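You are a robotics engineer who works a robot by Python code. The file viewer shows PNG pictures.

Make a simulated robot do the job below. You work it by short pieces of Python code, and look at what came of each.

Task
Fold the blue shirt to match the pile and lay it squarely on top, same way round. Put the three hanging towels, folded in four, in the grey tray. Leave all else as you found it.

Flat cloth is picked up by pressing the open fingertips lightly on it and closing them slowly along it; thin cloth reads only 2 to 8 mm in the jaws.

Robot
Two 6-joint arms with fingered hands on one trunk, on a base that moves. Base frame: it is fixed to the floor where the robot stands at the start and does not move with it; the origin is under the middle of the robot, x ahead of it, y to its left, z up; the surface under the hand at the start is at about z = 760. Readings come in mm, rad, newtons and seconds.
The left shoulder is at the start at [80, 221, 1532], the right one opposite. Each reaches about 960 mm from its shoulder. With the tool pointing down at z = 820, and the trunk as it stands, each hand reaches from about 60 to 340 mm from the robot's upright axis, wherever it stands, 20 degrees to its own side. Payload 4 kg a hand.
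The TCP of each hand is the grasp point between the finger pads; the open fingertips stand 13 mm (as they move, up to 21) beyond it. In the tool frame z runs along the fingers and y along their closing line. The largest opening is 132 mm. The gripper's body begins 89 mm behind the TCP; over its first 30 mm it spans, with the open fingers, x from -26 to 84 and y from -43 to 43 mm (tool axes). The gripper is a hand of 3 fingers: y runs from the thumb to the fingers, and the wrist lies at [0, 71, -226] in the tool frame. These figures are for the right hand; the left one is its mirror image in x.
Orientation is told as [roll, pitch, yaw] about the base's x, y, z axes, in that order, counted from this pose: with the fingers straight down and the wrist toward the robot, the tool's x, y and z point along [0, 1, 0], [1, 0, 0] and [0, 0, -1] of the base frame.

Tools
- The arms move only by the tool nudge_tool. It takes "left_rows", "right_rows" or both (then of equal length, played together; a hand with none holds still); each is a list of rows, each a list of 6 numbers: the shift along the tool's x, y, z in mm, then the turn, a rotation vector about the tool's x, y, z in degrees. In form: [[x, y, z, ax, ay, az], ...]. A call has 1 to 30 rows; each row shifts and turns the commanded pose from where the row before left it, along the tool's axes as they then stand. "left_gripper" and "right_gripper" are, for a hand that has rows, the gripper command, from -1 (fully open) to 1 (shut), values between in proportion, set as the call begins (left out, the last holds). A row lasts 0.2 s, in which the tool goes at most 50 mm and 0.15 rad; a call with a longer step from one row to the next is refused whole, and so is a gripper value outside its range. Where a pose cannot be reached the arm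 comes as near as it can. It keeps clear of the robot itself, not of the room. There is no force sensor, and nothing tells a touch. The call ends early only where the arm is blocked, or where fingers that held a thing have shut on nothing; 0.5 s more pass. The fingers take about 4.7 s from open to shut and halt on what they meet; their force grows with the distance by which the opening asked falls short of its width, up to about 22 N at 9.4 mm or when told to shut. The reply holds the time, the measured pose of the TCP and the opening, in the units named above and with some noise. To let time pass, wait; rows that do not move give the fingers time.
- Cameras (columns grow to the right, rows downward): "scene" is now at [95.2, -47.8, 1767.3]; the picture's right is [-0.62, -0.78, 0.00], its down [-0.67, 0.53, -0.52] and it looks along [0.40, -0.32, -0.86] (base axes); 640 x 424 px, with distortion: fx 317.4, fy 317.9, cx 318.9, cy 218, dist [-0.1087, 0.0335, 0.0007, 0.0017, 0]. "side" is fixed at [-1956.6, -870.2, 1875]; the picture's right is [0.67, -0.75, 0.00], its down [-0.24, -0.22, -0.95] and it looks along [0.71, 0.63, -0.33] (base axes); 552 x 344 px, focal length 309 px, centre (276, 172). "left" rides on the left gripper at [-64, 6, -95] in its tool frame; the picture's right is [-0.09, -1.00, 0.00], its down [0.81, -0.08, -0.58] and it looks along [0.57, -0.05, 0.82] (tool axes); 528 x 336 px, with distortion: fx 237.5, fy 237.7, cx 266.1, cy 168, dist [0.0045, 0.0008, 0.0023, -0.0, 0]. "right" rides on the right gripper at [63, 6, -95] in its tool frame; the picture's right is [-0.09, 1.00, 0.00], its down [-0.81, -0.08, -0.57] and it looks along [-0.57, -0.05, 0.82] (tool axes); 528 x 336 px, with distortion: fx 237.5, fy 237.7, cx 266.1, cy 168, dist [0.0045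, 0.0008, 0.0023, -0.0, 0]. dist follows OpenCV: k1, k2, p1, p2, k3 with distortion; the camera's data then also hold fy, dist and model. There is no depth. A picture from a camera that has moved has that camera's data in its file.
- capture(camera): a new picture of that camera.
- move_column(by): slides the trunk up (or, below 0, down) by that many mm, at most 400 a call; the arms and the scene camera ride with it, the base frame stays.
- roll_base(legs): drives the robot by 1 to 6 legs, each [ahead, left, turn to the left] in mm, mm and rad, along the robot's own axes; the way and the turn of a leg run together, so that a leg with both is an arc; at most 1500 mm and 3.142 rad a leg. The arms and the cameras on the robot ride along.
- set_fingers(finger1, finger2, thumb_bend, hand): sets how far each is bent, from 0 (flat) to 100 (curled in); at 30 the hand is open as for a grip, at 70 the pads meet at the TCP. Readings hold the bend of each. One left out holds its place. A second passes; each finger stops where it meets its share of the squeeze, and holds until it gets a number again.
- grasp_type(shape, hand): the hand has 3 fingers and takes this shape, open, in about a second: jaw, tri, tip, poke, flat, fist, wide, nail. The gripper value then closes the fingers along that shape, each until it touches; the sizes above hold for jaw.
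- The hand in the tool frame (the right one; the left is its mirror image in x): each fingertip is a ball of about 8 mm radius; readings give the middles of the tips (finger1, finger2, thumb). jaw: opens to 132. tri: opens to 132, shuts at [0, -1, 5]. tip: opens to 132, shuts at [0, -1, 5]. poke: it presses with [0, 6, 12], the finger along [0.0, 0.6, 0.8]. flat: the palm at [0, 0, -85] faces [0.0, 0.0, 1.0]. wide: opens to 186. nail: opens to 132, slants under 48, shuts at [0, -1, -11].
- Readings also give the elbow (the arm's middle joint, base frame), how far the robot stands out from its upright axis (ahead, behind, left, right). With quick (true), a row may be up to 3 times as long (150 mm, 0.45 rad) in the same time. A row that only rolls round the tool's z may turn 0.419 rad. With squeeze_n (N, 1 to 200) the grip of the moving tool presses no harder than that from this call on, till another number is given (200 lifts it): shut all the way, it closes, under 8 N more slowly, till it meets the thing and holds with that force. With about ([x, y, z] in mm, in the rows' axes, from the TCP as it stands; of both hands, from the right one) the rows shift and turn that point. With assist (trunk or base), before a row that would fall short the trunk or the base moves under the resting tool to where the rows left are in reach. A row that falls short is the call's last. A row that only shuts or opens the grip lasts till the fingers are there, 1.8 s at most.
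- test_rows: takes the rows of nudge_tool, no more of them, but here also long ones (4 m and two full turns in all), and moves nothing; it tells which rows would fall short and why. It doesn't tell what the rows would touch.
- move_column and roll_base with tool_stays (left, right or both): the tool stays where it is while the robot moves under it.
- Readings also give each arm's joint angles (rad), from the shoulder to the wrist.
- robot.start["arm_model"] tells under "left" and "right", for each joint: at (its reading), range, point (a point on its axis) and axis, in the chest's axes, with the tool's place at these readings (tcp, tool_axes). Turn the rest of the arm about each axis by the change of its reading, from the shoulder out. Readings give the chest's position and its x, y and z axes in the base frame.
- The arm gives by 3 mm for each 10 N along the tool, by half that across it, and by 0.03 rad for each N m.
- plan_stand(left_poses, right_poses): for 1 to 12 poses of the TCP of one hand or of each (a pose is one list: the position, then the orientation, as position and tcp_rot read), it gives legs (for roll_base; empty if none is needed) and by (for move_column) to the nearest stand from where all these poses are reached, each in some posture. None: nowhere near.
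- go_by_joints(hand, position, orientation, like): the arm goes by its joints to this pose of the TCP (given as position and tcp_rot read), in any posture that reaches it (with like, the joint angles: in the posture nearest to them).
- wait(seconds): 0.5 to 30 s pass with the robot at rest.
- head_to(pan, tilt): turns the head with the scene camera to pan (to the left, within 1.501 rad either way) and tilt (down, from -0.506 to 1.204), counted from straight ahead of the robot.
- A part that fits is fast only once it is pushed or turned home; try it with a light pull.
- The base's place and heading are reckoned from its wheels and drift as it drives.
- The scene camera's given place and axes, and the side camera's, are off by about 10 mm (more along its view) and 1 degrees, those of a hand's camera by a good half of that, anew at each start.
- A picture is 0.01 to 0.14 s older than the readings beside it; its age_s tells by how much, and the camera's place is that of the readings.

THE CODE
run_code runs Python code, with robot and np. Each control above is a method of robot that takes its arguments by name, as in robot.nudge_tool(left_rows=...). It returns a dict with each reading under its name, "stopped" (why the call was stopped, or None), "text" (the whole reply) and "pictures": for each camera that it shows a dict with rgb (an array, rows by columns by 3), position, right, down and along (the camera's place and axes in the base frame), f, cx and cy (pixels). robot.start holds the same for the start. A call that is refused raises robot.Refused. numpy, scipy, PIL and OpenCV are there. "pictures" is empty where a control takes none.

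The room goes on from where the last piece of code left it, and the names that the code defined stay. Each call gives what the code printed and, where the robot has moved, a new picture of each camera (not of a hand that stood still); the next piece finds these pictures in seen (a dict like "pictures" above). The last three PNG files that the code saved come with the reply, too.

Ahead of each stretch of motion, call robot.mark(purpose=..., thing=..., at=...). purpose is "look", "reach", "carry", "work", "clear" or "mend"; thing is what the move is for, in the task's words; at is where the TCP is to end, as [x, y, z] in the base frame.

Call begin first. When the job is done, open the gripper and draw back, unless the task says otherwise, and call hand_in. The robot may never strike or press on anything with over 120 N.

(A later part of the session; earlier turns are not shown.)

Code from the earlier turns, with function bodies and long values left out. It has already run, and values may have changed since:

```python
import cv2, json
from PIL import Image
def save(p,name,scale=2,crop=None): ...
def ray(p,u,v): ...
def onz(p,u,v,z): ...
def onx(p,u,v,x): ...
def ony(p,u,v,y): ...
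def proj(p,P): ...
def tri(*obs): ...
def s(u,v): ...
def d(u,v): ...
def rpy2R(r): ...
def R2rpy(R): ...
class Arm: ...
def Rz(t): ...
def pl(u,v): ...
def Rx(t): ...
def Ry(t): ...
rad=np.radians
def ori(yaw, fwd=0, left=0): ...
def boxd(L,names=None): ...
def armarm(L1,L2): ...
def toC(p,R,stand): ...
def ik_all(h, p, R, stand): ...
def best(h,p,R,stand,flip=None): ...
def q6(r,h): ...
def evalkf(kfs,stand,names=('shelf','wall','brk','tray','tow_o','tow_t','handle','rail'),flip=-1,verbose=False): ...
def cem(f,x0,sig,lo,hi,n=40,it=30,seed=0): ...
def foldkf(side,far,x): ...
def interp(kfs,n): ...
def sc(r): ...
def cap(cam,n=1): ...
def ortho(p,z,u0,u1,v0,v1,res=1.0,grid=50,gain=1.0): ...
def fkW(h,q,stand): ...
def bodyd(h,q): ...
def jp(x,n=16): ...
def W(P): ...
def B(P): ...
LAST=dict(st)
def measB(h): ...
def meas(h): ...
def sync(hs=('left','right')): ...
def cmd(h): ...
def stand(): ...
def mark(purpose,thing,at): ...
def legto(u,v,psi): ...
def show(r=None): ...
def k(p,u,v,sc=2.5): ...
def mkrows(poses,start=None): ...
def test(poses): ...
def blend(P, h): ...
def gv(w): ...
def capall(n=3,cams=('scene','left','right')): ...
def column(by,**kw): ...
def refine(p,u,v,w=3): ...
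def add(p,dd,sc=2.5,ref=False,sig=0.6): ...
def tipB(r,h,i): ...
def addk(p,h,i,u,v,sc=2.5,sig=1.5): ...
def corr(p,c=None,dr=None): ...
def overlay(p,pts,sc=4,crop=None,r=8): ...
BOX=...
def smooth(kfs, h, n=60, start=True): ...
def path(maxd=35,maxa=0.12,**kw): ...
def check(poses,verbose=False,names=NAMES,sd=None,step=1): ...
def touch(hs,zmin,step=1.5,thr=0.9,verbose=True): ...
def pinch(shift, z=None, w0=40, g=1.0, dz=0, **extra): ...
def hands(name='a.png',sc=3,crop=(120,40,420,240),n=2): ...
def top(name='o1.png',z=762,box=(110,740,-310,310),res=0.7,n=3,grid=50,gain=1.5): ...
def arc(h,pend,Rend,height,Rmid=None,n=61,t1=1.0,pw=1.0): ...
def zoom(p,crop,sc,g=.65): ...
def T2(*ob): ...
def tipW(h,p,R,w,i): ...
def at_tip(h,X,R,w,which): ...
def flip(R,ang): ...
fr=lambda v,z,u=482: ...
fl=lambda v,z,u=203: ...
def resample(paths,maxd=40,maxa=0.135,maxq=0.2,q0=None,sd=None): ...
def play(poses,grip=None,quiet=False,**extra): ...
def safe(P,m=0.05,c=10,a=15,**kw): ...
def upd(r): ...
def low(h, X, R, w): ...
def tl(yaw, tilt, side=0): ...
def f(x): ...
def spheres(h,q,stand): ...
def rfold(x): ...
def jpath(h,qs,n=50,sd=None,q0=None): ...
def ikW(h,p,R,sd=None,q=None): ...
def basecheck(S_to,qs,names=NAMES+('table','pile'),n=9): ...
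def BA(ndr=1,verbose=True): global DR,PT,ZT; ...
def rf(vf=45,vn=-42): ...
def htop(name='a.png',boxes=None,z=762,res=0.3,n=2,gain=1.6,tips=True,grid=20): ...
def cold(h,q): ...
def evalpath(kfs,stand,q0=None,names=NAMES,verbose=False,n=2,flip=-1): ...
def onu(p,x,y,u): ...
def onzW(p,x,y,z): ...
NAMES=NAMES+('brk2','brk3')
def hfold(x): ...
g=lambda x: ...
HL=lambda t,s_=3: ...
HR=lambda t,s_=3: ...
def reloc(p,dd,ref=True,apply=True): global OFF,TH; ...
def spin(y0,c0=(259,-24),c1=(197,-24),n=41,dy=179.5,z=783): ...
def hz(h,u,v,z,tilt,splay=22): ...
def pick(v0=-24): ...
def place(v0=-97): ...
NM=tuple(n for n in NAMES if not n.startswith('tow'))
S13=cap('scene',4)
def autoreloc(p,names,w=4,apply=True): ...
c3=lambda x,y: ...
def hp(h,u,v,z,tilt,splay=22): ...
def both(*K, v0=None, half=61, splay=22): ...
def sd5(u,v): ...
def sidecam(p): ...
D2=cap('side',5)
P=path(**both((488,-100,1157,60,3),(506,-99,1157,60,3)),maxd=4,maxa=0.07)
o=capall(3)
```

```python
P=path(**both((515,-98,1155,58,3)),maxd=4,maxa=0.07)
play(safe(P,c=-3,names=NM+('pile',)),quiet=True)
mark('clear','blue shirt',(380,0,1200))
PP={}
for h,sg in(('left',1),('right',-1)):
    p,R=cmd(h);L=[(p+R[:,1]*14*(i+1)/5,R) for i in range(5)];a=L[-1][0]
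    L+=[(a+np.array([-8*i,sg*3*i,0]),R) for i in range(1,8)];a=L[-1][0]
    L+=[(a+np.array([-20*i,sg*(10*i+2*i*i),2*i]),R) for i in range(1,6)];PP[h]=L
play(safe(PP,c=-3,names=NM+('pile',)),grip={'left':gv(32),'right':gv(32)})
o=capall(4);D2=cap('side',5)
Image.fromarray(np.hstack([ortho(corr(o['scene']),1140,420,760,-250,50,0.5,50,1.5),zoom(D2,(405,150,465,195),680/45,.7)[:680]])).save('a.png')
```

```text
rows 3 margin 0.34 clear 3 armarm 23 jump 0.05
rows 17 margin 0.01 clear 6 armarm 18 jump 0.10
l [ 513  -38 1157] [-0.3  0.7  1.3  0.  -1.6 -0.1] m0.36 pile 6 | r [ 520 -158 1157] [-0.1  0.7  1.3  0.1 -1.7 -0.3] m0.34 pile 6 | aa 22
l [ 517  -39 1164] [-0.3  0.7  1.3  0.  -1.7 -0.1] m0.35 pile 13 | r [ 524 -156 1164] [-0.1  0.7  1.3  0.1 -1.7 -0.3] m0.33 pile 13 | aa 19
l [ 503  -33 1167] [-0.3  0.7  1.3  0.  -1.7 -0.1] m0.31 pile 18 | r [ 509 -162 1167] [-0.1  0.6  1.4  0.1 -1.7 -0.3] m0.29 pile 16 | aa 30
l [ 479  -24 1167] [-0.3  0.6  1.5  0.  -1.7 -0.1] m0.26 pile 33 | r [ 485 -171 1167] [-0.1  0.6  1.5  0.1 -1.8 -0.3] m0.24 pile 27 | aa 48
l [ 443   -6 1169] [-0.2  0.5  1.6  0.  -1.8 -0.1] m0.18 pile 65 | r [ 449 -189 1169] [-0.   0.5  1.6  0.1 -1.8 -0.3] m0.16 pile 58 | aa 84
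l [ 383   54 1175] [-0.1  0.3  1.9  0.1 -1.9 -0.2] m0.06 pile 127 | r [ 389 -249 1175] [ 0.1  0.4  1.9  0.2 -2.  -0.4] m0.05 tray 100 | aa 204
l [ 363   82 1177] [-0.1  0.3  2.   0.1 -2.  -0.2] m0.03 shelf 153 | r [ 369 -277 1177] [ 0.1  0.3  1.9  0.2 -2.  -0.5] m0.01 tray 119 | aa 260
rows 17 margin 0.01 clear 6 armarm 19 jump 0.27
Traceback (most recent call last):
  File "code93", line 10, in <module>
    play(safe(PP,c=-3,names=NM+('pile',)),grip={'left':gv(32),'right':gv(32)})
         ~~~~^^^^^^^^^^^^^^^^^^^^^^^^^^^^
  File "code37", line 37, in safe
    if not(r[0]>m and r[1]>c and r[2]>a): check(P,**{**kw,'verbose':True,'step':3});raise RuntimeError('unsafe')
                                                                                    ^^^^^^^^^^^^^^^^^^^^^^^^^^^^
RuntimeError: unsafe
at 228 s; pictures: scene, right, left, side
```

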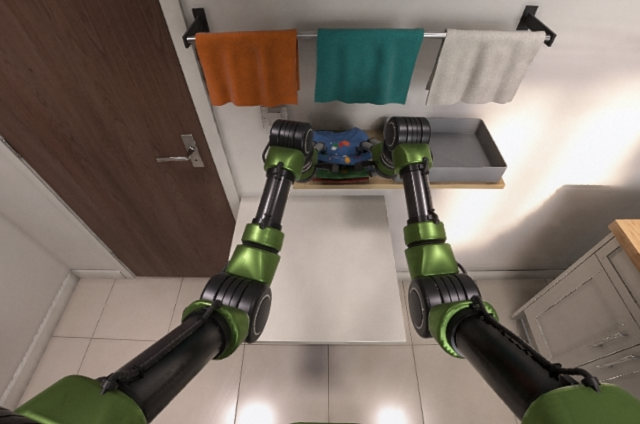

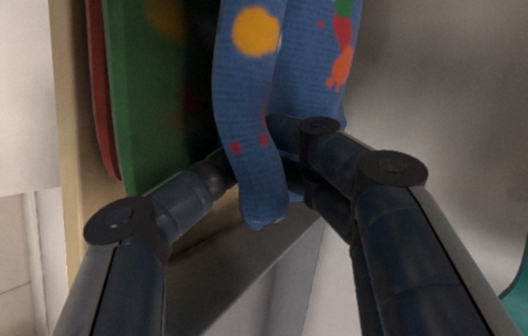

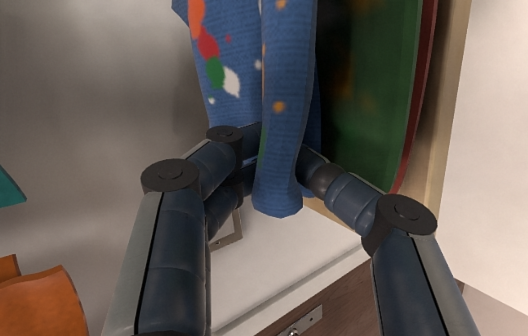

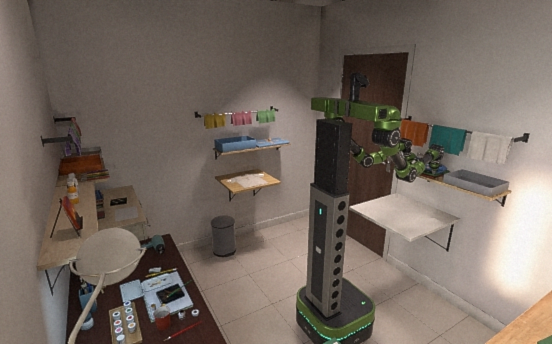

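```python
for h,sg in(('left',1),('right',-1)):
    L=PP[h];PP[h]=L[:12]+[(L[12+i][0],Ry(rad(-3*(i+1)))@L[12+i][1]) for i in range(5)]
play(safe(PP,c=-3,names=NM+('pile',)),grip={'left':gv(32),'right':gv(32)})
o=capall(4);D2=cap('side',5)
Image.fromarray(np.hstack([ortho(corr(o['scene']),1140,420,760,-250,50,0.5,50,1.5),zoom(D2,(405,150,465,196),15,.7)[:680]])).save('a.png')
```

```text
rows 17 margin 0.21 clear 6 armarm 18 jump 0.12
left [ 363.1   81.2 1178.4] err [ 0.3 -0.3  1.5] rot 0.3 w 33.2 q [-0.08  0.13  2.08  0.05 -1.64 -0.24]
right [ 368.2 -276.6 1178. ] err [-0.7  0.2  1.1] rot 0.3 w 32.3 q [ 0.16  0.17  2.03  0.22 -1.67 -0.54]
t 234.6 stand [-286.4  -53.3   -0.3 1507.8]
at 235 s; pictures: scene, right, left, side, a.png
```

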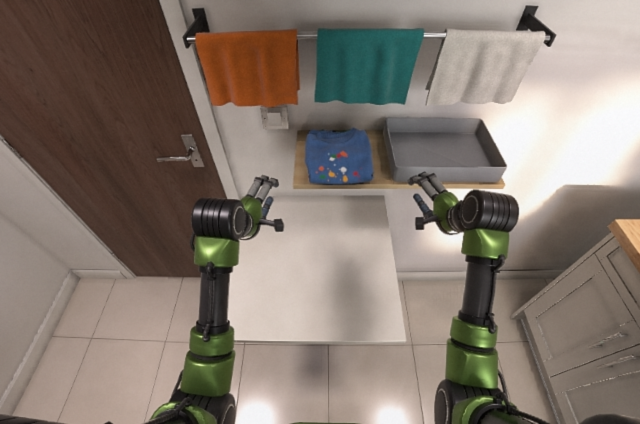

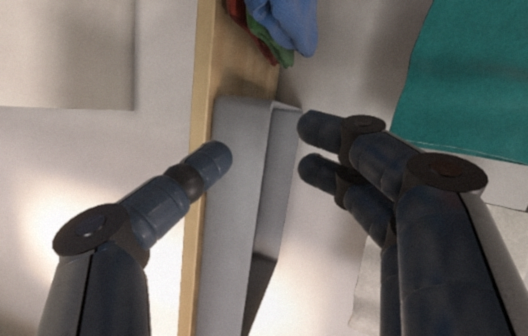

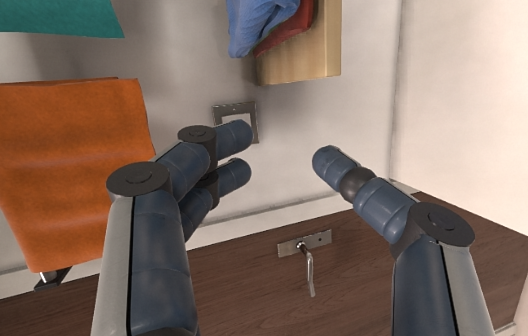

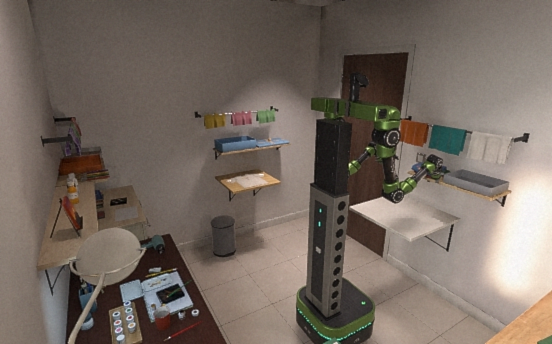

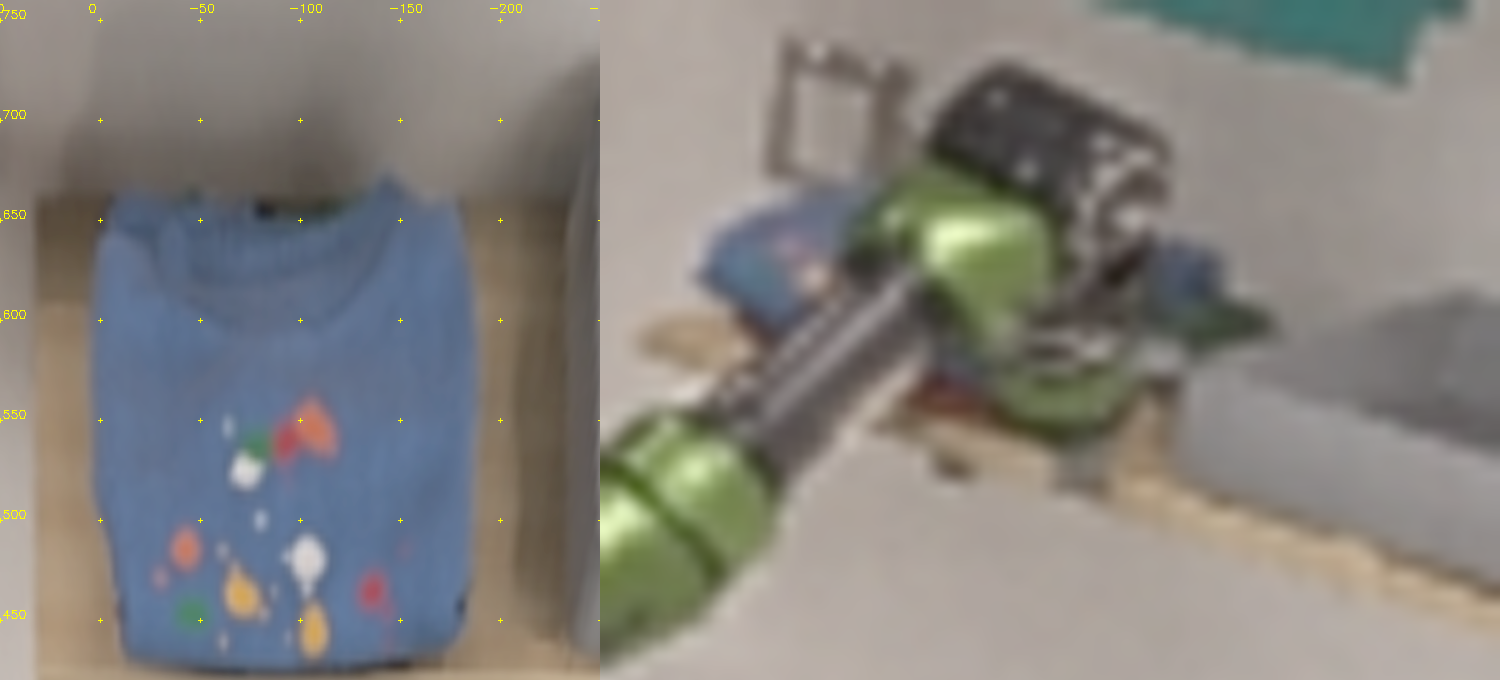

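```python
cs,cr,cl=corr(o['scene']),corr(o['right']),corr(o['left'])
def sideview(p,v,u0,u1,z0,z1,res=0.3):
    us=np.arange(u0,u1,res);zs=np.arange(z1,z0,-res);Z_,U=np.meshgrid(zs,us,indexing='ij')
    P=B(np.stack([U.ravel(),np.full(U.size,v),Z_.ravel()],1));px=proj(p,P).astype(np.float32)
    im=cv2.remap(p['rgb'],px[:,0].reshape(U.shape),px[:,1].reshape(U.shape),cv2.INTER_CUBIC);im=(255*(im/255.)**.6).astype(np.uint8)
    for u in range(int(np.ceil(u0/20))*20,u1,20):
        cv2.putText(im,str(u),(int((u-u0)/res)-12,12),0,.4,(255,255,0),1)
        for z in range(int(np.ceil(z0/20))*20,z1,20): cv2.drawMarker(im,(int((u-u0)/res),int((z1-z)/res)),(255,255,0),cv2.MARKER_CROSS,5,1);cv2.putText(im,str(z),(0,int((z1-z)/res)),0,.4,(255,255,0),1)
    return im
print(W(cl['position']),W(cr['position']))
Image.fromarray(np.hstack([zoom(o['left'],(215,0,355,95),5,.6),zoom(o['right'],(190,0,330,95),5,.6)])).save('a.png')
Image.fromarray(np.hstack([zoom(o['scene'],(290,120,390,195),7,.7),zoom(S13,(290,120,390,195),7,.7)])).save('b.png')
```

```text
[ 249.33   42.88 1216.41] [ 260.42 -253.65 1206.05]
at 235 s; pictures: a.png, b.png
```

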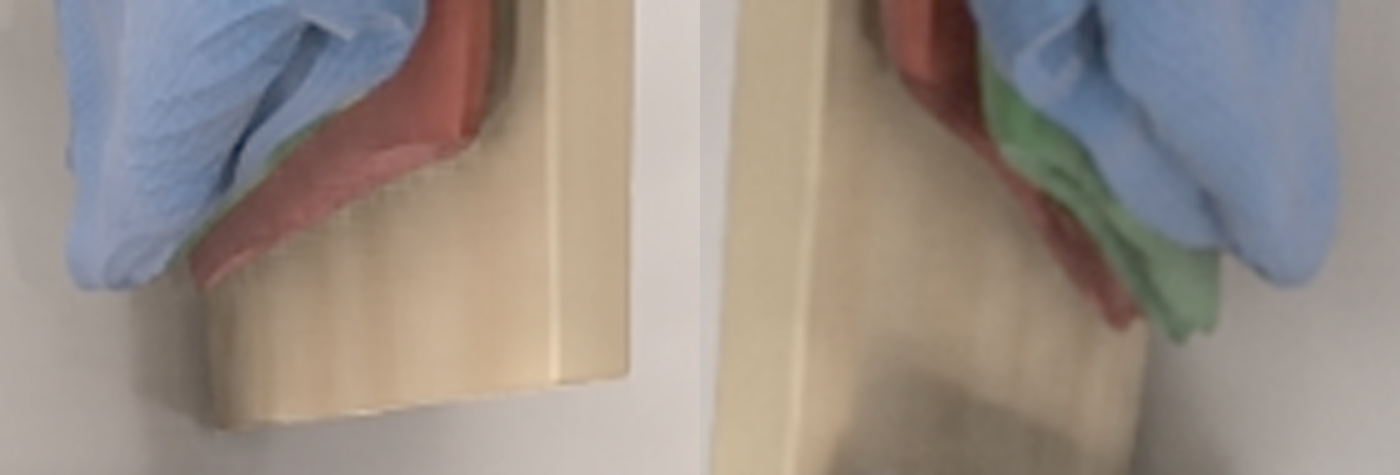

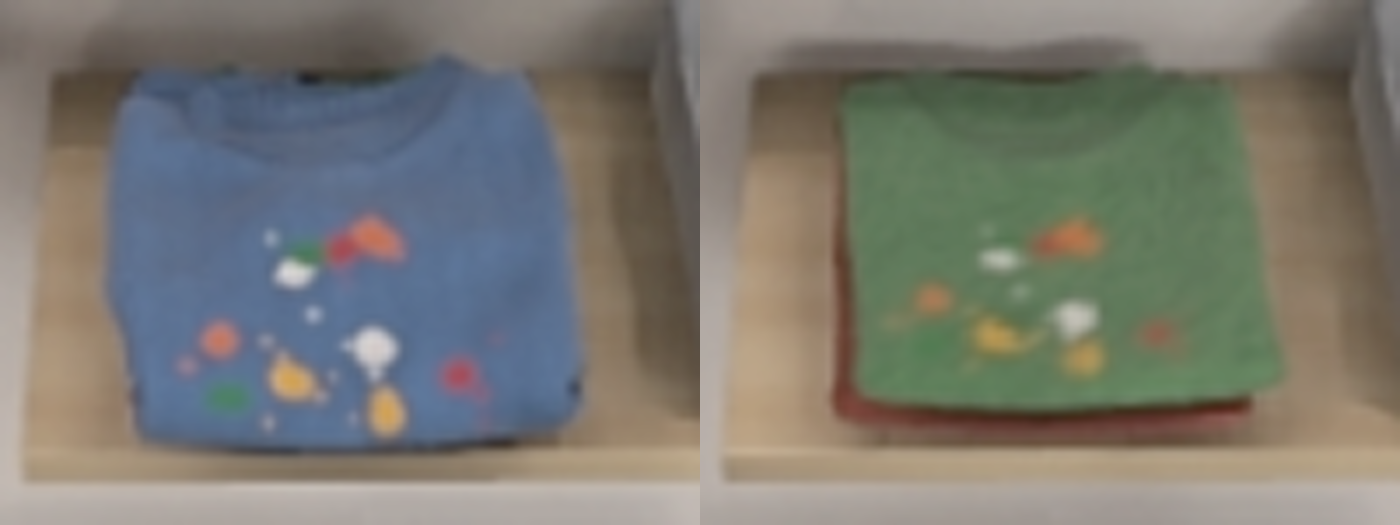

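```python
z7=lambda x,y:(290+(x+.5)/7-.5,120+(y+.5)/7-.5)
L5=lambda x,y:(215+(x+.5)/5-.5,(y+.5)/5-.5);R5=lambda x,y:(190+(x-700+.5)/5-.5,(y+.5)/5-.5)
c13=corr(S13)
print('blue FL',T2((cl,*L5(408,70)),(cs,*z7(138,435))),'blue FR',T2((cr,*R5(1025,100)),(cs,*z7(572,425))))
print('green FR',T2((cr,*R5(1000,150)),(c13,*z7(1283-700,380))),'red FL',T2((cl,*L5(472,140)),(c13,*z7(838-700,412))),'red FR',T2((cr,*R5(905,75)),(c13,*z7(1250-700,412))))
print('shelf FL',T2((cl,*L5(555,383)),(cs,*z7(24,447))),'green BR',T2((cr,*R5(1215,330)),(c13,*z7(1232-700,80))))
print('blue L mid',T2((cl,*L5(78,285)),(cs,*z7(112,150))),'blue R mid',T2((cr,*R5(1315,283)),(cs,*z7(555,130))))
for z in(1115,1125,1135): print(z,onzW(cs,*z7(340,447),z))
```

```text
blue FL (array([ 446.7,  -10.2, 1127.3]), [1.0, 1.0]) blue FR (array([ 454.5, -184.3, 1128. ]), [5.6, 5.6])
green FR (array([ 482.8, -188.3, 1118.2]), [0.6, 0.6]) red FL (array([ 489.5,   -8.2, 1096. ]), [0.1, 0.1]) red FR (array([ 484.4, -176.9, 1098.1]), [1.1, 1.1])
shelf FL (array([ 483.6,   38.6, 1082.3]), [0.8, 0.8]) green BR (array([ 670.2, -182.6, 1125.8]), [1.9, 1.9])
blue L mid (array([ 577. ,    1.7, 1162.7]), [0.0, 0.0]) blue R mid (array([ 584.8, -182.8, 1165. ]), [0.2, 0.2])
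1115 [ 450.35  -89.99 1115.  ]
1125 [ 440.59  -89.39 1125.  ]
1135 [ 430.83  -88.78 1135.  ]
at 235 s; pictures: none, as the robot has not moved
```

```python
show()
print(BOX)
```

```text
left [ 363.1   81.2 1178.4] err [ 0.3 -0.3  1.5] rot 0.3 w 33.2 q [-0.08  0.13  2.08  0.05 -1.64 -0.24]
right [ 368.2 -276.6 1178. ] err [-0.7  0.2  1.1] rot 0.3 w 32.3 q [ 0.16  0.17  2.03  0.22 -1.67 -0.54]
t 234.6 stand [-286.4  -53.3   -0.3 1507.8]
{'table': ([130, -300, 740], [725, 300, 764]), 'shelf': ([468, -790, 1073], [730, 40, 1096]), 'wall': ([722, -2000, 0], [900, 2000, 2600]), 'tray': ([480, -740, 1090], [722, -245, 1150]), 'pile': ([476, -196, 1090], [705, -2, 1130]), 'rail': ([588, -620, 1450], [614, 330, 1475]), 'brk': ([660, -2, 960], [730, 22, 1075]), 'tow_o': ([578, 10, 1275], [628, 270, 1475]), 'tow_t': ([578, -300, 1275], [628, -28, 1475]), 'tow_w': ([578, -610, 1275], [628, -325, 1475]), 'handle': ([650, 380, 960], [730, 560, 1100]), 'brk2': ([600, 0, 1005], [660, 20, 1075]), 'brk3': ([540, 0, 1040], [600, 20, 1075])}
at 235 s; pictures: none, as the robot has not moved
```

```python
o=capall(4,('scene','left','right'))
save(o['scene'],'s.png',2)
im=np.hstack([o[h]['rgb'] for h in('left','right')]);save((255*(im/255.)**.7).astype(np.uint8),'a.png',1.8)
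Image.fromarray(ortho(corr(o['scene']),1125,400,730,-260,70,0.4,50,1.4)).save('o1.png')
```

```text
at 235 s; pictures: s.png, a.png, o1.png
```

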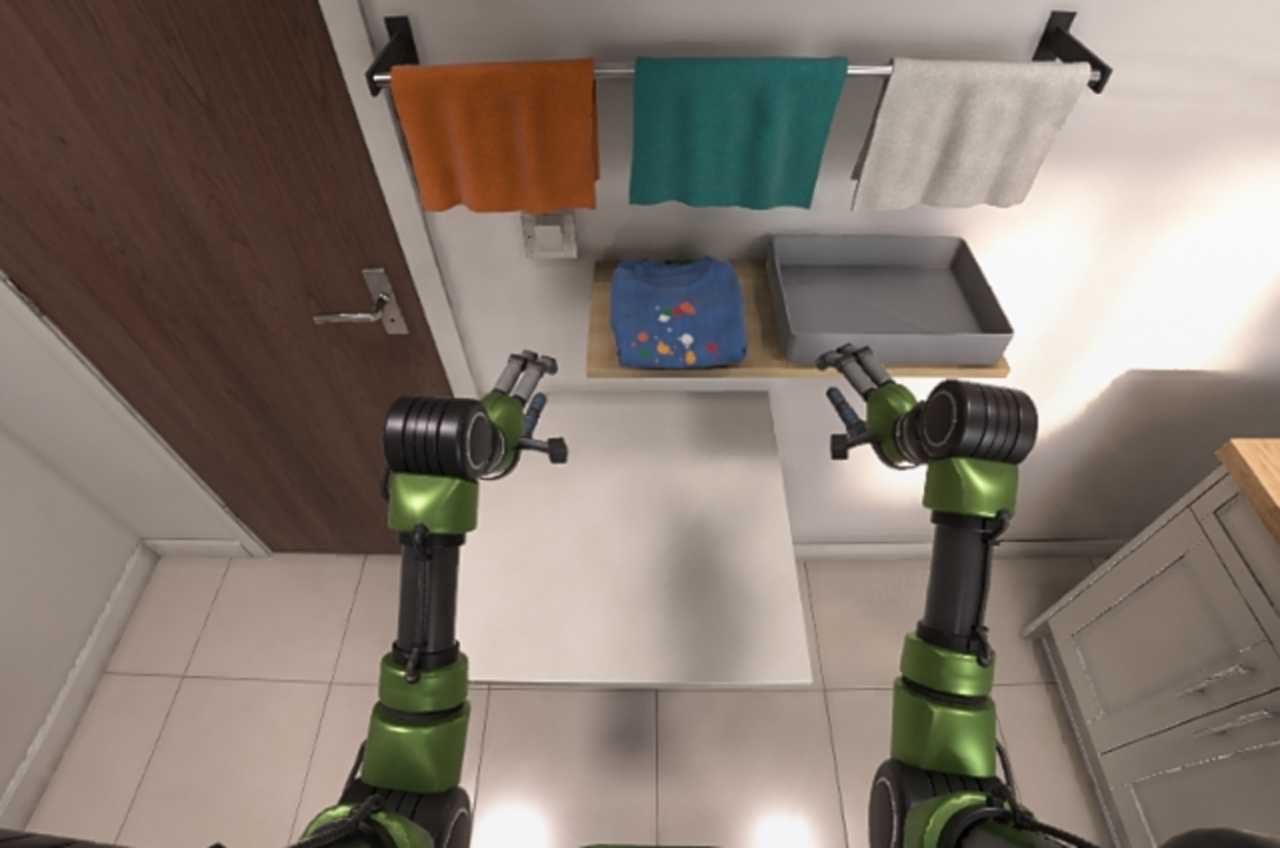

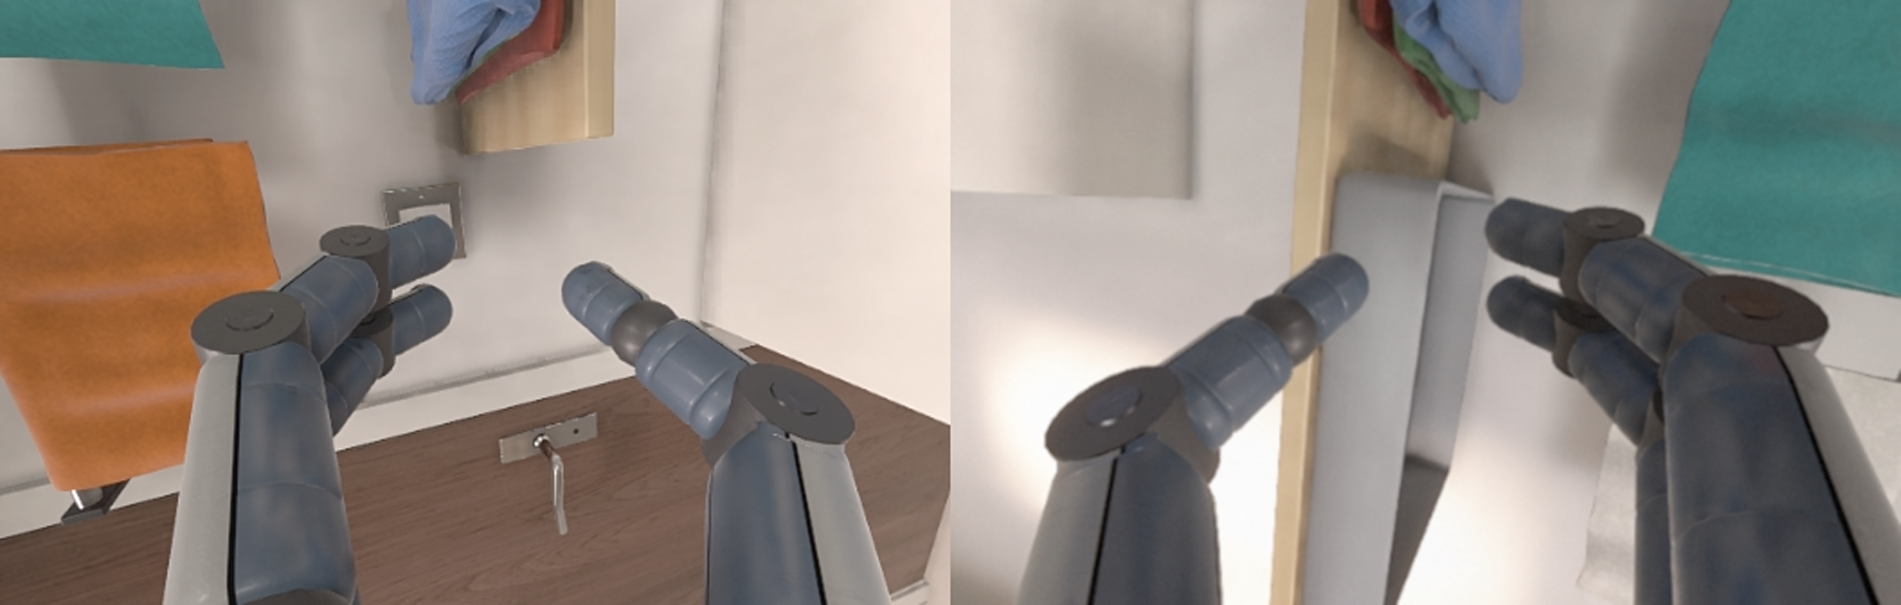

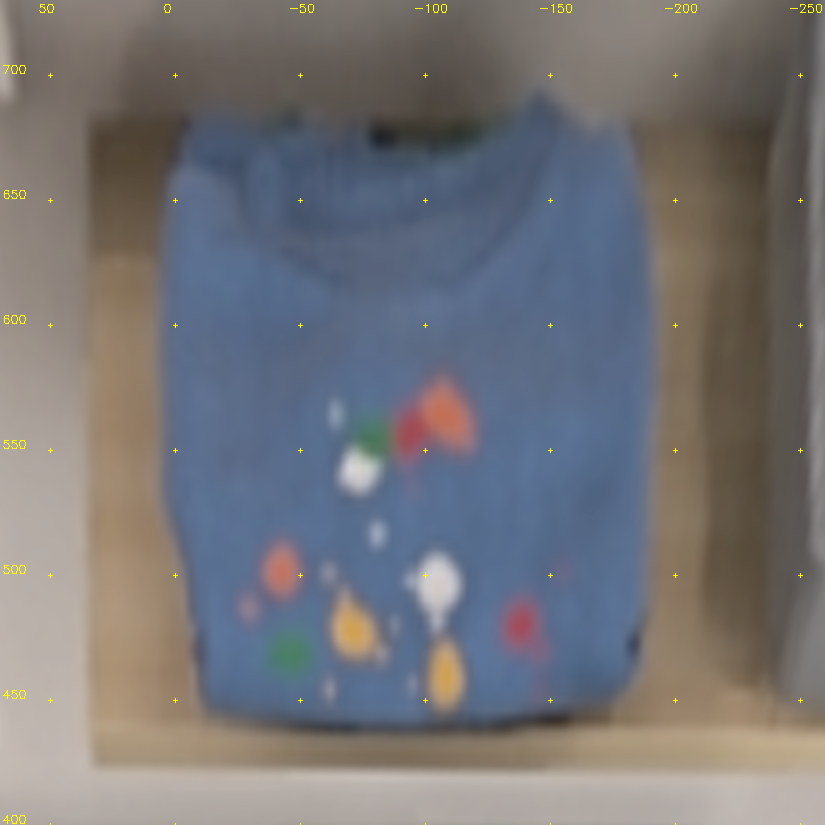

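```python
P=path(**both((408,-94,1140,85),half=60,splay=22))
safe(P,verbose=True,step=2)
```

```text
l [ 374   53 1168] [-0.1  0.1  2.   0.1 -1.5 -0.2] m0.49 shelf 127 | r [ 379 -246 1168] [ 0.1  0.2  2.   0.2 -1.6 -0.5] m0.45 tray 113 | aa 204
l [ 397   -5 1149] [-0.2  0.1  1.9  0.1 -1.3 -0.1] m0.71 shelf 94 | r [ 398 -185 1149] [-0.   0.1  1.9  0.2 -1.3 -0.4] m0.69 shelf 92 | aa 92
l [ 408  -34 1140] [-0.3  0.2  1.8  0.1 -1.2 -0.1] m0.80 shelf 79 | r [ 408 -154 1140] [-0.1  0.1  1.8  0.2 -1.2 -0.3] m0.76 shelf 79 | aa 35
rows 4 margin 0.45 clear 79 armarm 35 jump 0.24
at 235 s; pictures: none, as the robot has not moved
```

```python
mark('reach','blue shirt (to square it on the pile)',(408,-34,1140))
P=path(maxd=28,**both((408,-94,1140,85),half=60,splay=22))
play(P,grip={'left':gv(18),'right':gv(18)})
o=capall(4,('scene','left','right'))
im=np.hstack([o[h]['rgb'] for h in('left','right')]);save((255*(im/255.)**.7).astype(np.uint8),'a.png',2)
print(LAST['left_fingertips'],LAST['right_fingertips'])
```

```text
left [ 409.1  -34.2 1140.5] err [ 1.1 -0.2  0.5] rot 0.3 w 18.3 q [-0.27  0.16  1.78  0.09 -1.16 -0.11]
right [ 408.9 -154.1 1141.7] err [ 0.9 -0.1  1.7] rot 0.4 w 18.0 q [-0.1   0.13  1.83  0.22 -1.19 -0.29]
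t 237.1 stand [-286.6  -53.1   -0.3 1507.8]
[[-11.4, 16.9, 4.8], [11.9, 17.2, 4.4], [-0.2, -17.8, 4.0]] [[11.7, 17.1, 4.4], [-11.9, 17.1, 4.5], [0.2, -17.6, 3.8]]
at 237 s; pictures: scene, right, left, side
```

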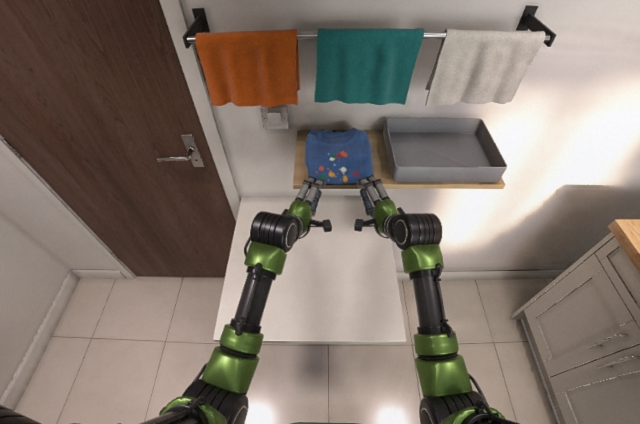

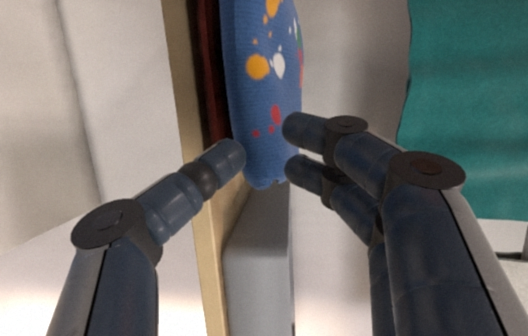

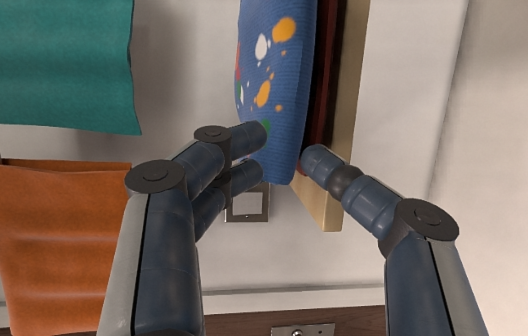

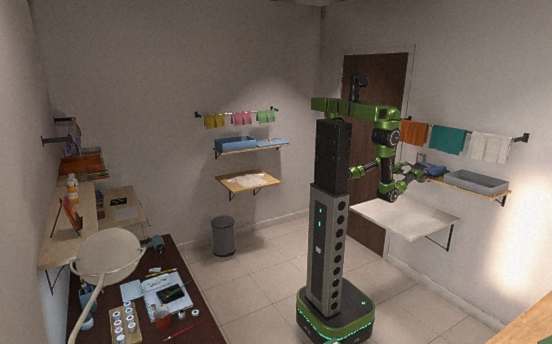

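```python
save(zoom(o['left'],(200,0,360,240),4,.7),'l.png',1)
save(zoom(o['right'],(170,0,330,240),4,.7),'r.png',1)
save(zoom(o['scene'],(285,115,395,200),9,.7),'s.png',1)
```

```text
at 237 s; pictures: l.png, r.png, s.png
```

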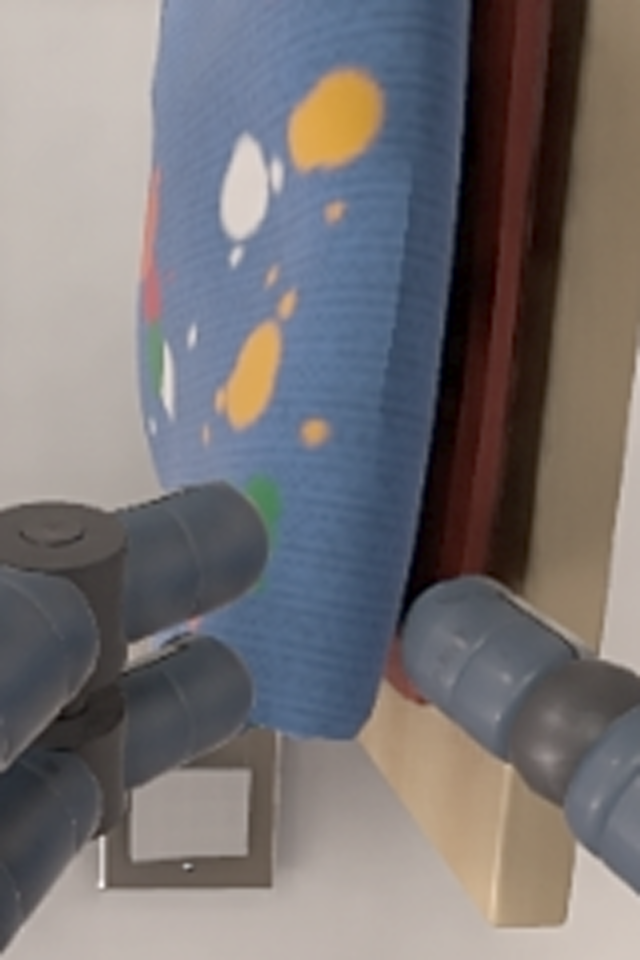

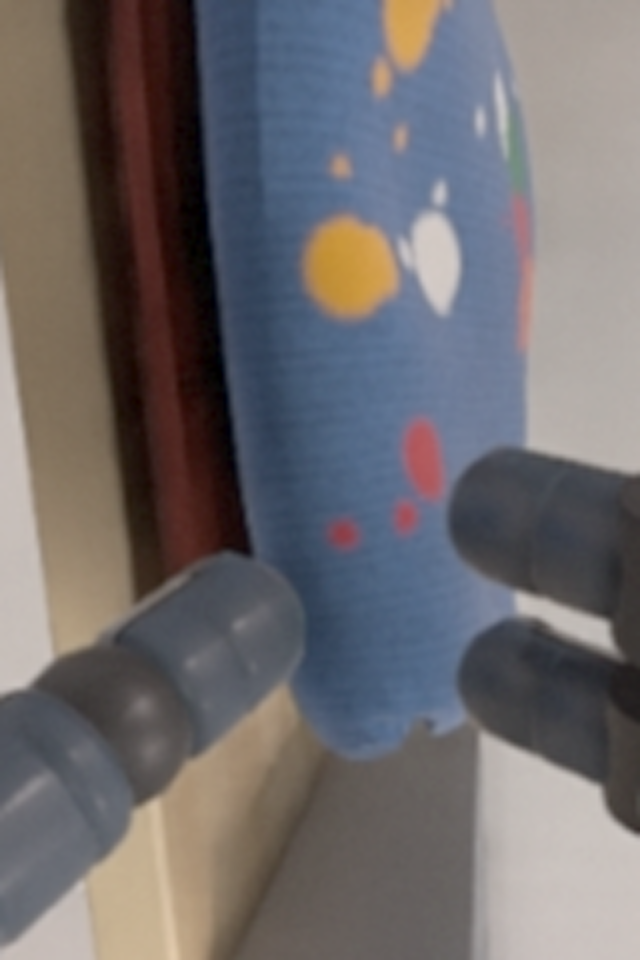

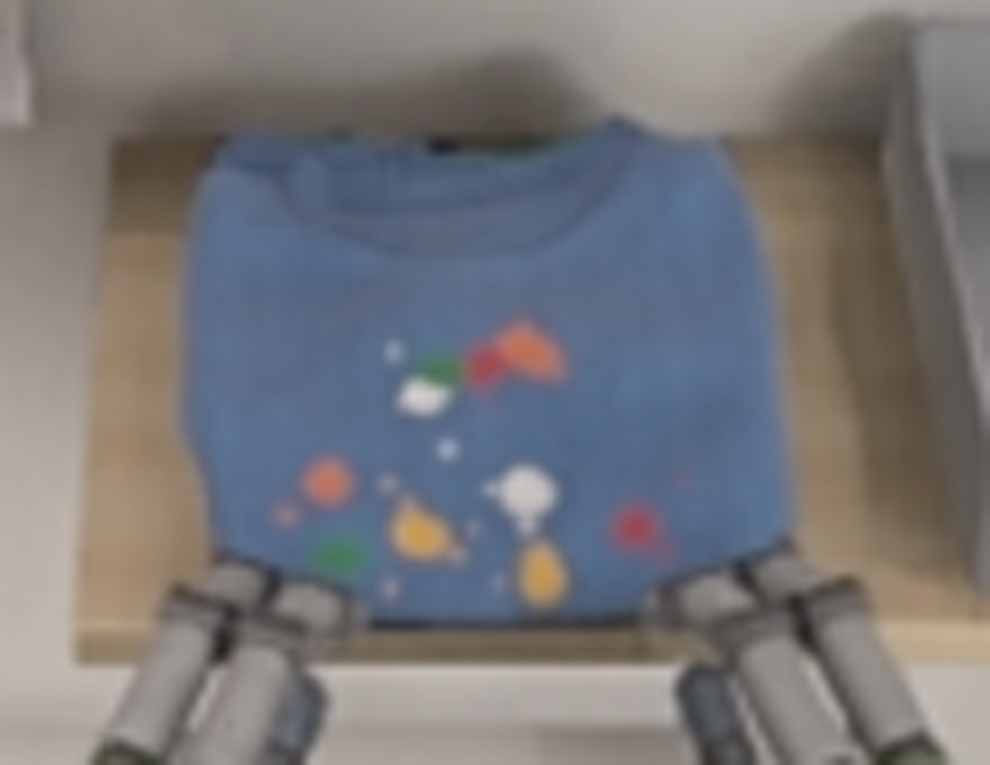

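```python
L=lambda x,y:(o['left'],200+(x+.5)/4-.5,(y+.5)/4-.5)
Rr=lambda x,y:(o['right'],170+(x+.5)/4-.5,(y+.5)/4-.5)
S=lambda x,y:(o['scene'],285+(x+.5)/9-.5,115+(y+.5)/9-.5)
print('yellow',T2(L(336,118),Rr(350,268),S(543,575)))
print('small y',T2(L(335,211),Rr(341,166),S(499,582)))
print('white',T2(L(244,190),Rr(436,260),S(527,492)))
print('small y2',T2(L(315,432),S(391,589)))
print('red small',T2(Rr(344,535),S(660,592)))
print('red',T2(Rr(424,458),S(636,526)))
print('red mid',T2(L(152,290),Rr(521,225),S(486,366)))
for x,y in[(410,170),(390,380),(460,150),(430,430),(395,630),(360,735)]:
    print((x,y),[onu(*L(x,y),u).round(0) for u in(438,444,452)])
for x,y in[(262,50),(268,200),(205,150),(240,480),(350,755)]:
    print((x,y),[onu(*Rr(x,y),u).round(0) for u in(438,444,452)])
```

```text
yellow (array([ 452.7, -113.8, 1132.6]), [7.2, 11.1, 16.8])
small y (array([ 447.1, -100.2, 1133.4]), [8.1, 10.2, 16.7])
white (array([ 477. , -109.2, 1144.3]), [7.7, 11.0, 17.1])
small y2 (array([ 453.9,  -73. , 1128.8]), [11.0, 11.0])
red small (array([ 448.3, -154.4, 1132.2]), [11.6, 11.6])
red (array([ 461.4, -145. , 1145.7]), [13.5, 13.5])
red mid (array([ 515.7,  -97.4, 1160.4]), [7.9, 11.4, 17.5])
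(410, 170) [array([ 438.,  -97., 1120.]), array([ 444.,  -99., 1119.]), array([ 452., -101., 1117.])]
(390, 380) [array([ 438.,  -69., 1121.]), array([ 444.,  -70., 1119.]), array([ 452.,  -71., 1117.])]
(460, 150) [array([ 438., -101., 1113.]), array([ 444., -102., 1112.]), array([ 452., -105., 1109.])]
(430, 430) [array([ 438.,  -63., 1114.]), array([ 444.,  -63., 1112.]), array([ 452.,  -63., 1110.])]
(395, 630) [array([ 438.,  -33., 1117.]), array([ 444.,  -32., 1115.]), array([ 452.,  -30., 1113.])]
(360, 735) [array([ 438.,  -16., 1121.]), array([ 444.,  -14., 1120.]), array([ 452.,  -12., 1118.])]
(262, 50) [array([ 438.,  -77., 1126.]), array([ 444.,  -75., 1125.]), array([ 452.,  -72., 1123.])]
(268, 200) [array([ 438.,  -96., 1125.]), array([ 444.,  -94., 1124.]), array([ 452.,  -92., 1122.])]
(205, 150) [array([ 438.,  -89., 1117.]), array([ 444.,  -87., 1115.]), array([ 452.,  -85., 1113.])]
(240, 480) [array([ 438., -133., 1118.]), array([ 444., -133., 1116.]), array([ 452., -133., 1114.])]
(350, 755) [array([ 438., -176., 1131.]), array([ 444., -178., 1130.]), array([ 452., -181., 1129.])]
at 237 s; pictures: none, as the robot has not moved
```

```python
c={k:corr(o[k]) for k in o}
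L=lambda x,y:(c['left'],200+(x+.5)/4-.5,(y+.5)/4-.5)
Rr=lambda x,y:(c['right'],170+(x+.5)/4-.5,(y+.5)/4-.5)
S=lambda x,y:(c['scene'],285+(x+.5)/9-.5,115+(y+.5)/9-.5)
print('yellow',T2(L(336,118),Rr(350,268),S(543,575)))
print('small y',T2(L(335,211),Rr(341,166),S(499,582)))
print('white',T2(L(244,190),Rr(436,260),S(527,492)))
print('small y2',T2(L(315,432),S(391,589)))
print('red small',T2(Rr(344,535),S(660,592)))
print('red',T2(Rr(424,458),S(636,526)))
print('red mid',T2(L(152,290),Rr(521,225),S(486,366)))
for x,y in[(410,170),(390,380),(460,150),(430,430),(395,630),(360,735)]:
    print((x,y),[onu(*L(x,y),u).round(0) for u in(438,444,452)])
for x,y in[(262,50),(268,200),(205,150),(240,480),(350,755)]:
    print((x,y),[onu(*Rr(x,y),u).round(0) for u in(438,444,452)])
```

```text
yellow (array([ 446. , -108. , 1136.9]), [1.7, 1.3, 1.3])
small y (array([ 443.8,  -94.8, 1136.6]), [1.4, 1.1, 1.0])
white (array([ 470.4, -103.5, 1148.4]), [1.4, 1.3, 0.8])
small y2 (array([ 440.5,  -62.4, 1138.5]), [0.7, 0.7])
red small (array([ 444. , -144.1, 1132.8]), [1.5, 1.5])
red (array([ 460. , -135.2, 1144.8]), [0.4, 0.4])
red mid (array([ 509.5,  -91.7, 1164.4]), [1.6, 1.7, 0.7])
(410, 170) [array([ 438., -101., 1127.]), array([ 444., -103., 1125.]), array([ 452., -105., 1123.])]
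(390, 380) [array([ 438.,  -71., 1128.]), array([ 444.,  -72., 1126.]), array([ 452.,  -72., 1124.])]
(460, 150) [array([ 438., -104., 1119.]), array([ 444., -106., 1118.]), array([ 452., -109., 1115.])]
(430, 430) [array([ 438.,  -64., 1121.]), array([ 444.,  -64., 1119.]), array([ 452.,  -65., 1117.])]
(395, 630) [array([ 438.,  -32., 1124.]), array([ 444.,  -31., 1122.]), array([ 452.,  -30., 1120.])]
(360, 735) [array([ 438.,  -14., 1129.]), array([ 444.,  -12., 1127.]), array([ 452.,  -10., 1125.])]
(262, 50) [array([ 438.,  -81., 1127.]), array([ 444.,  -78., 1126.]), array([ 452.,  -75., 1124.])]
(268, 200) [array([ 438.,  -99., 1126.]), array([ 444.,  -97., 1125.]), array([ 452.,  -96., 1123.])]
(205, 150) [array([ 438.,  -92., 1118.]), array([ 444.,  -90., 1116.]), array([ 452.,  -88., 1114.])]
(240, 480) [array([ 438., -136., 1119.]), array([ 444., -136., 1117.]), array([ 452., -137., 1115.])]
(350, 755) [array([ 438., -179., 1133.]), array([ 444., -181., 1132.]), array([ 452., -184., 1130.])]
at 237 s; pictures: none, as the robot has not moved
```

```python
mark('reach','blue shirt (fold)',(445,-37,1129))
P=path(maxd=15,**both((425,-95,1130,87),(445,-95,1129,87),half=58,splay=22))
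safe(P,names=[n for n in NAMES if n!='pile'],c=10)
play(P,grip={'left':gv(23),'right':gv(23)})
o=capall(3,('scene','left','right'))
im=np.hstack([o[h]['rgb'][0:260,130:400] for h in('left','right')]);save((255*(im/255.)**.7).astype(np.uint8),'a.png',3)
```

```text
rows 3 margin 0.81 clear 39 armarm 31 jump 0.08
left [ 446.1  -36.9 1130.3] err [1.1 0.1 1.3] rot 0.4 w 22.2 q [-0.26  0.23  1.63  0.11 -1.04 -0.14]
right [ 445.1 -152.8 1130.4] err [0.1 0.2 1.4] rot 0.4 w 23.1 q [-0.1   0.2   1.67  0.24 -1.08 -0.32]
t 238.4 stand [-286.4  -53.2   -0.3 1507.8]
at 238 s; pictures: scene, right, left, side, a.png
```

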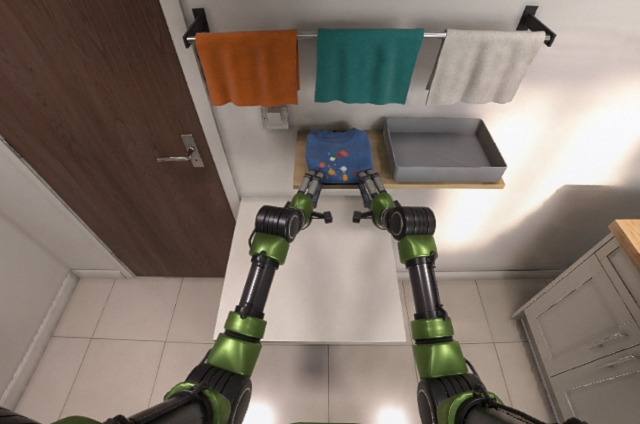

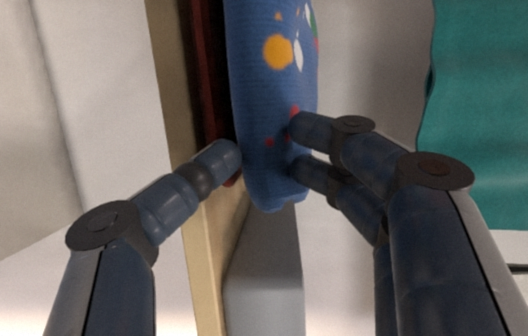

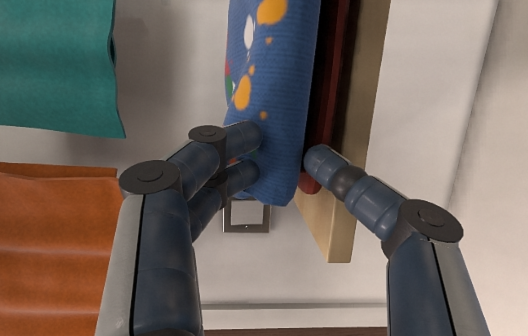

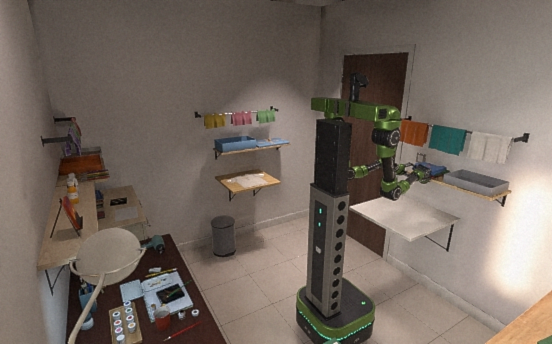

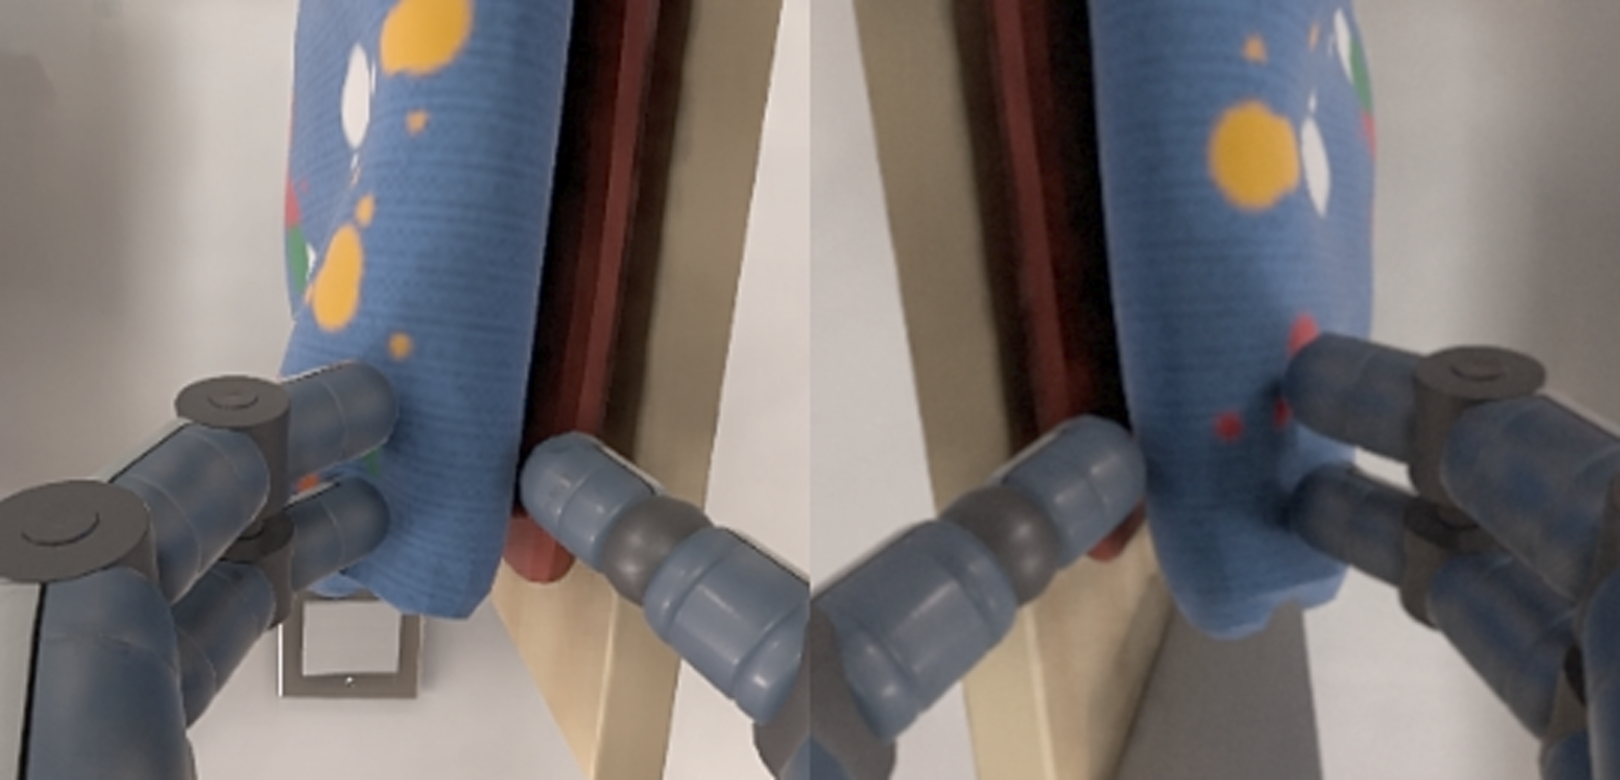

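```python
mark('work','blue shirt (square it on the pile)',(474,-37,1138))
pinch({'left':4,'right':4},w0=17,quiet=True)
show()
z0=cmd('left')[0][2]
P=path(maxd=7,**both((474,-95,1138,87),half=58,splay=22))
safe(P,names=[n for n in NAMES if n!='pile'],c=10)
play(P)
o=capall(3,('scene','left','right'))
im=np.hstack([o[h]['rgb'][0:260,130:400] for h in('left','right')]);save((255*(im/255.)**.7).astype(np.uint8),'a.png',3)
Image.fromarray(ortho(corr(o['scene']),1125,400,730,-260,70,0.4,50,1.4)).save('o1.png')
```

```text
left [[-11.6, 7.2, 6.7], [11.7, 8.2, 5.4], [-0.5, -11.5, 6.4]] [70.0, 69.0, 70.0]
right [[12.0, 7.6, 7.3], [-12.1, 8.6, 7.3], [0.4, -11.5, 6.0]] [70.0, 69.0, 70.0]
left [ 446.7  -36.4 1133.4] err [1.5 0.7 0.4] rot 0.4 w 0.0 q [-0.25  0.24  1.63  0.11 -1.05 -0.14]
right [ 446.2 -153.  1134.4] err [ 1.  -0.1  1.4] rot 0.4 w 0.0 q [-0.09  0.2   1.68  0.24 -1.09 -0.32]
t 240.0 stand [-286.3  -53.1   -0.3 1507.8]
rows 5 margin 0.92 clear 15 armarm 31 jump 0.04
left [ 475.5  -36.7 1139.1] err [1.5 0.3 1.1] rot 0.3 w 0.0 q [-0.24  0.31  1.54  0.12 -1.04 -0.16]
right [ 474.9 -153.6 1139.5] err [ 0.9 -0.6  1.5] rot 0.3 w 0.0 q [-0.09  0.28  1.59  0.24 -1.08 -0.33]
t 241.8 stand [-286.1  -53.1   -0.3 1507.8]
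at 242 s; pictures: scene, right, left, side, a.png, o1.png
```

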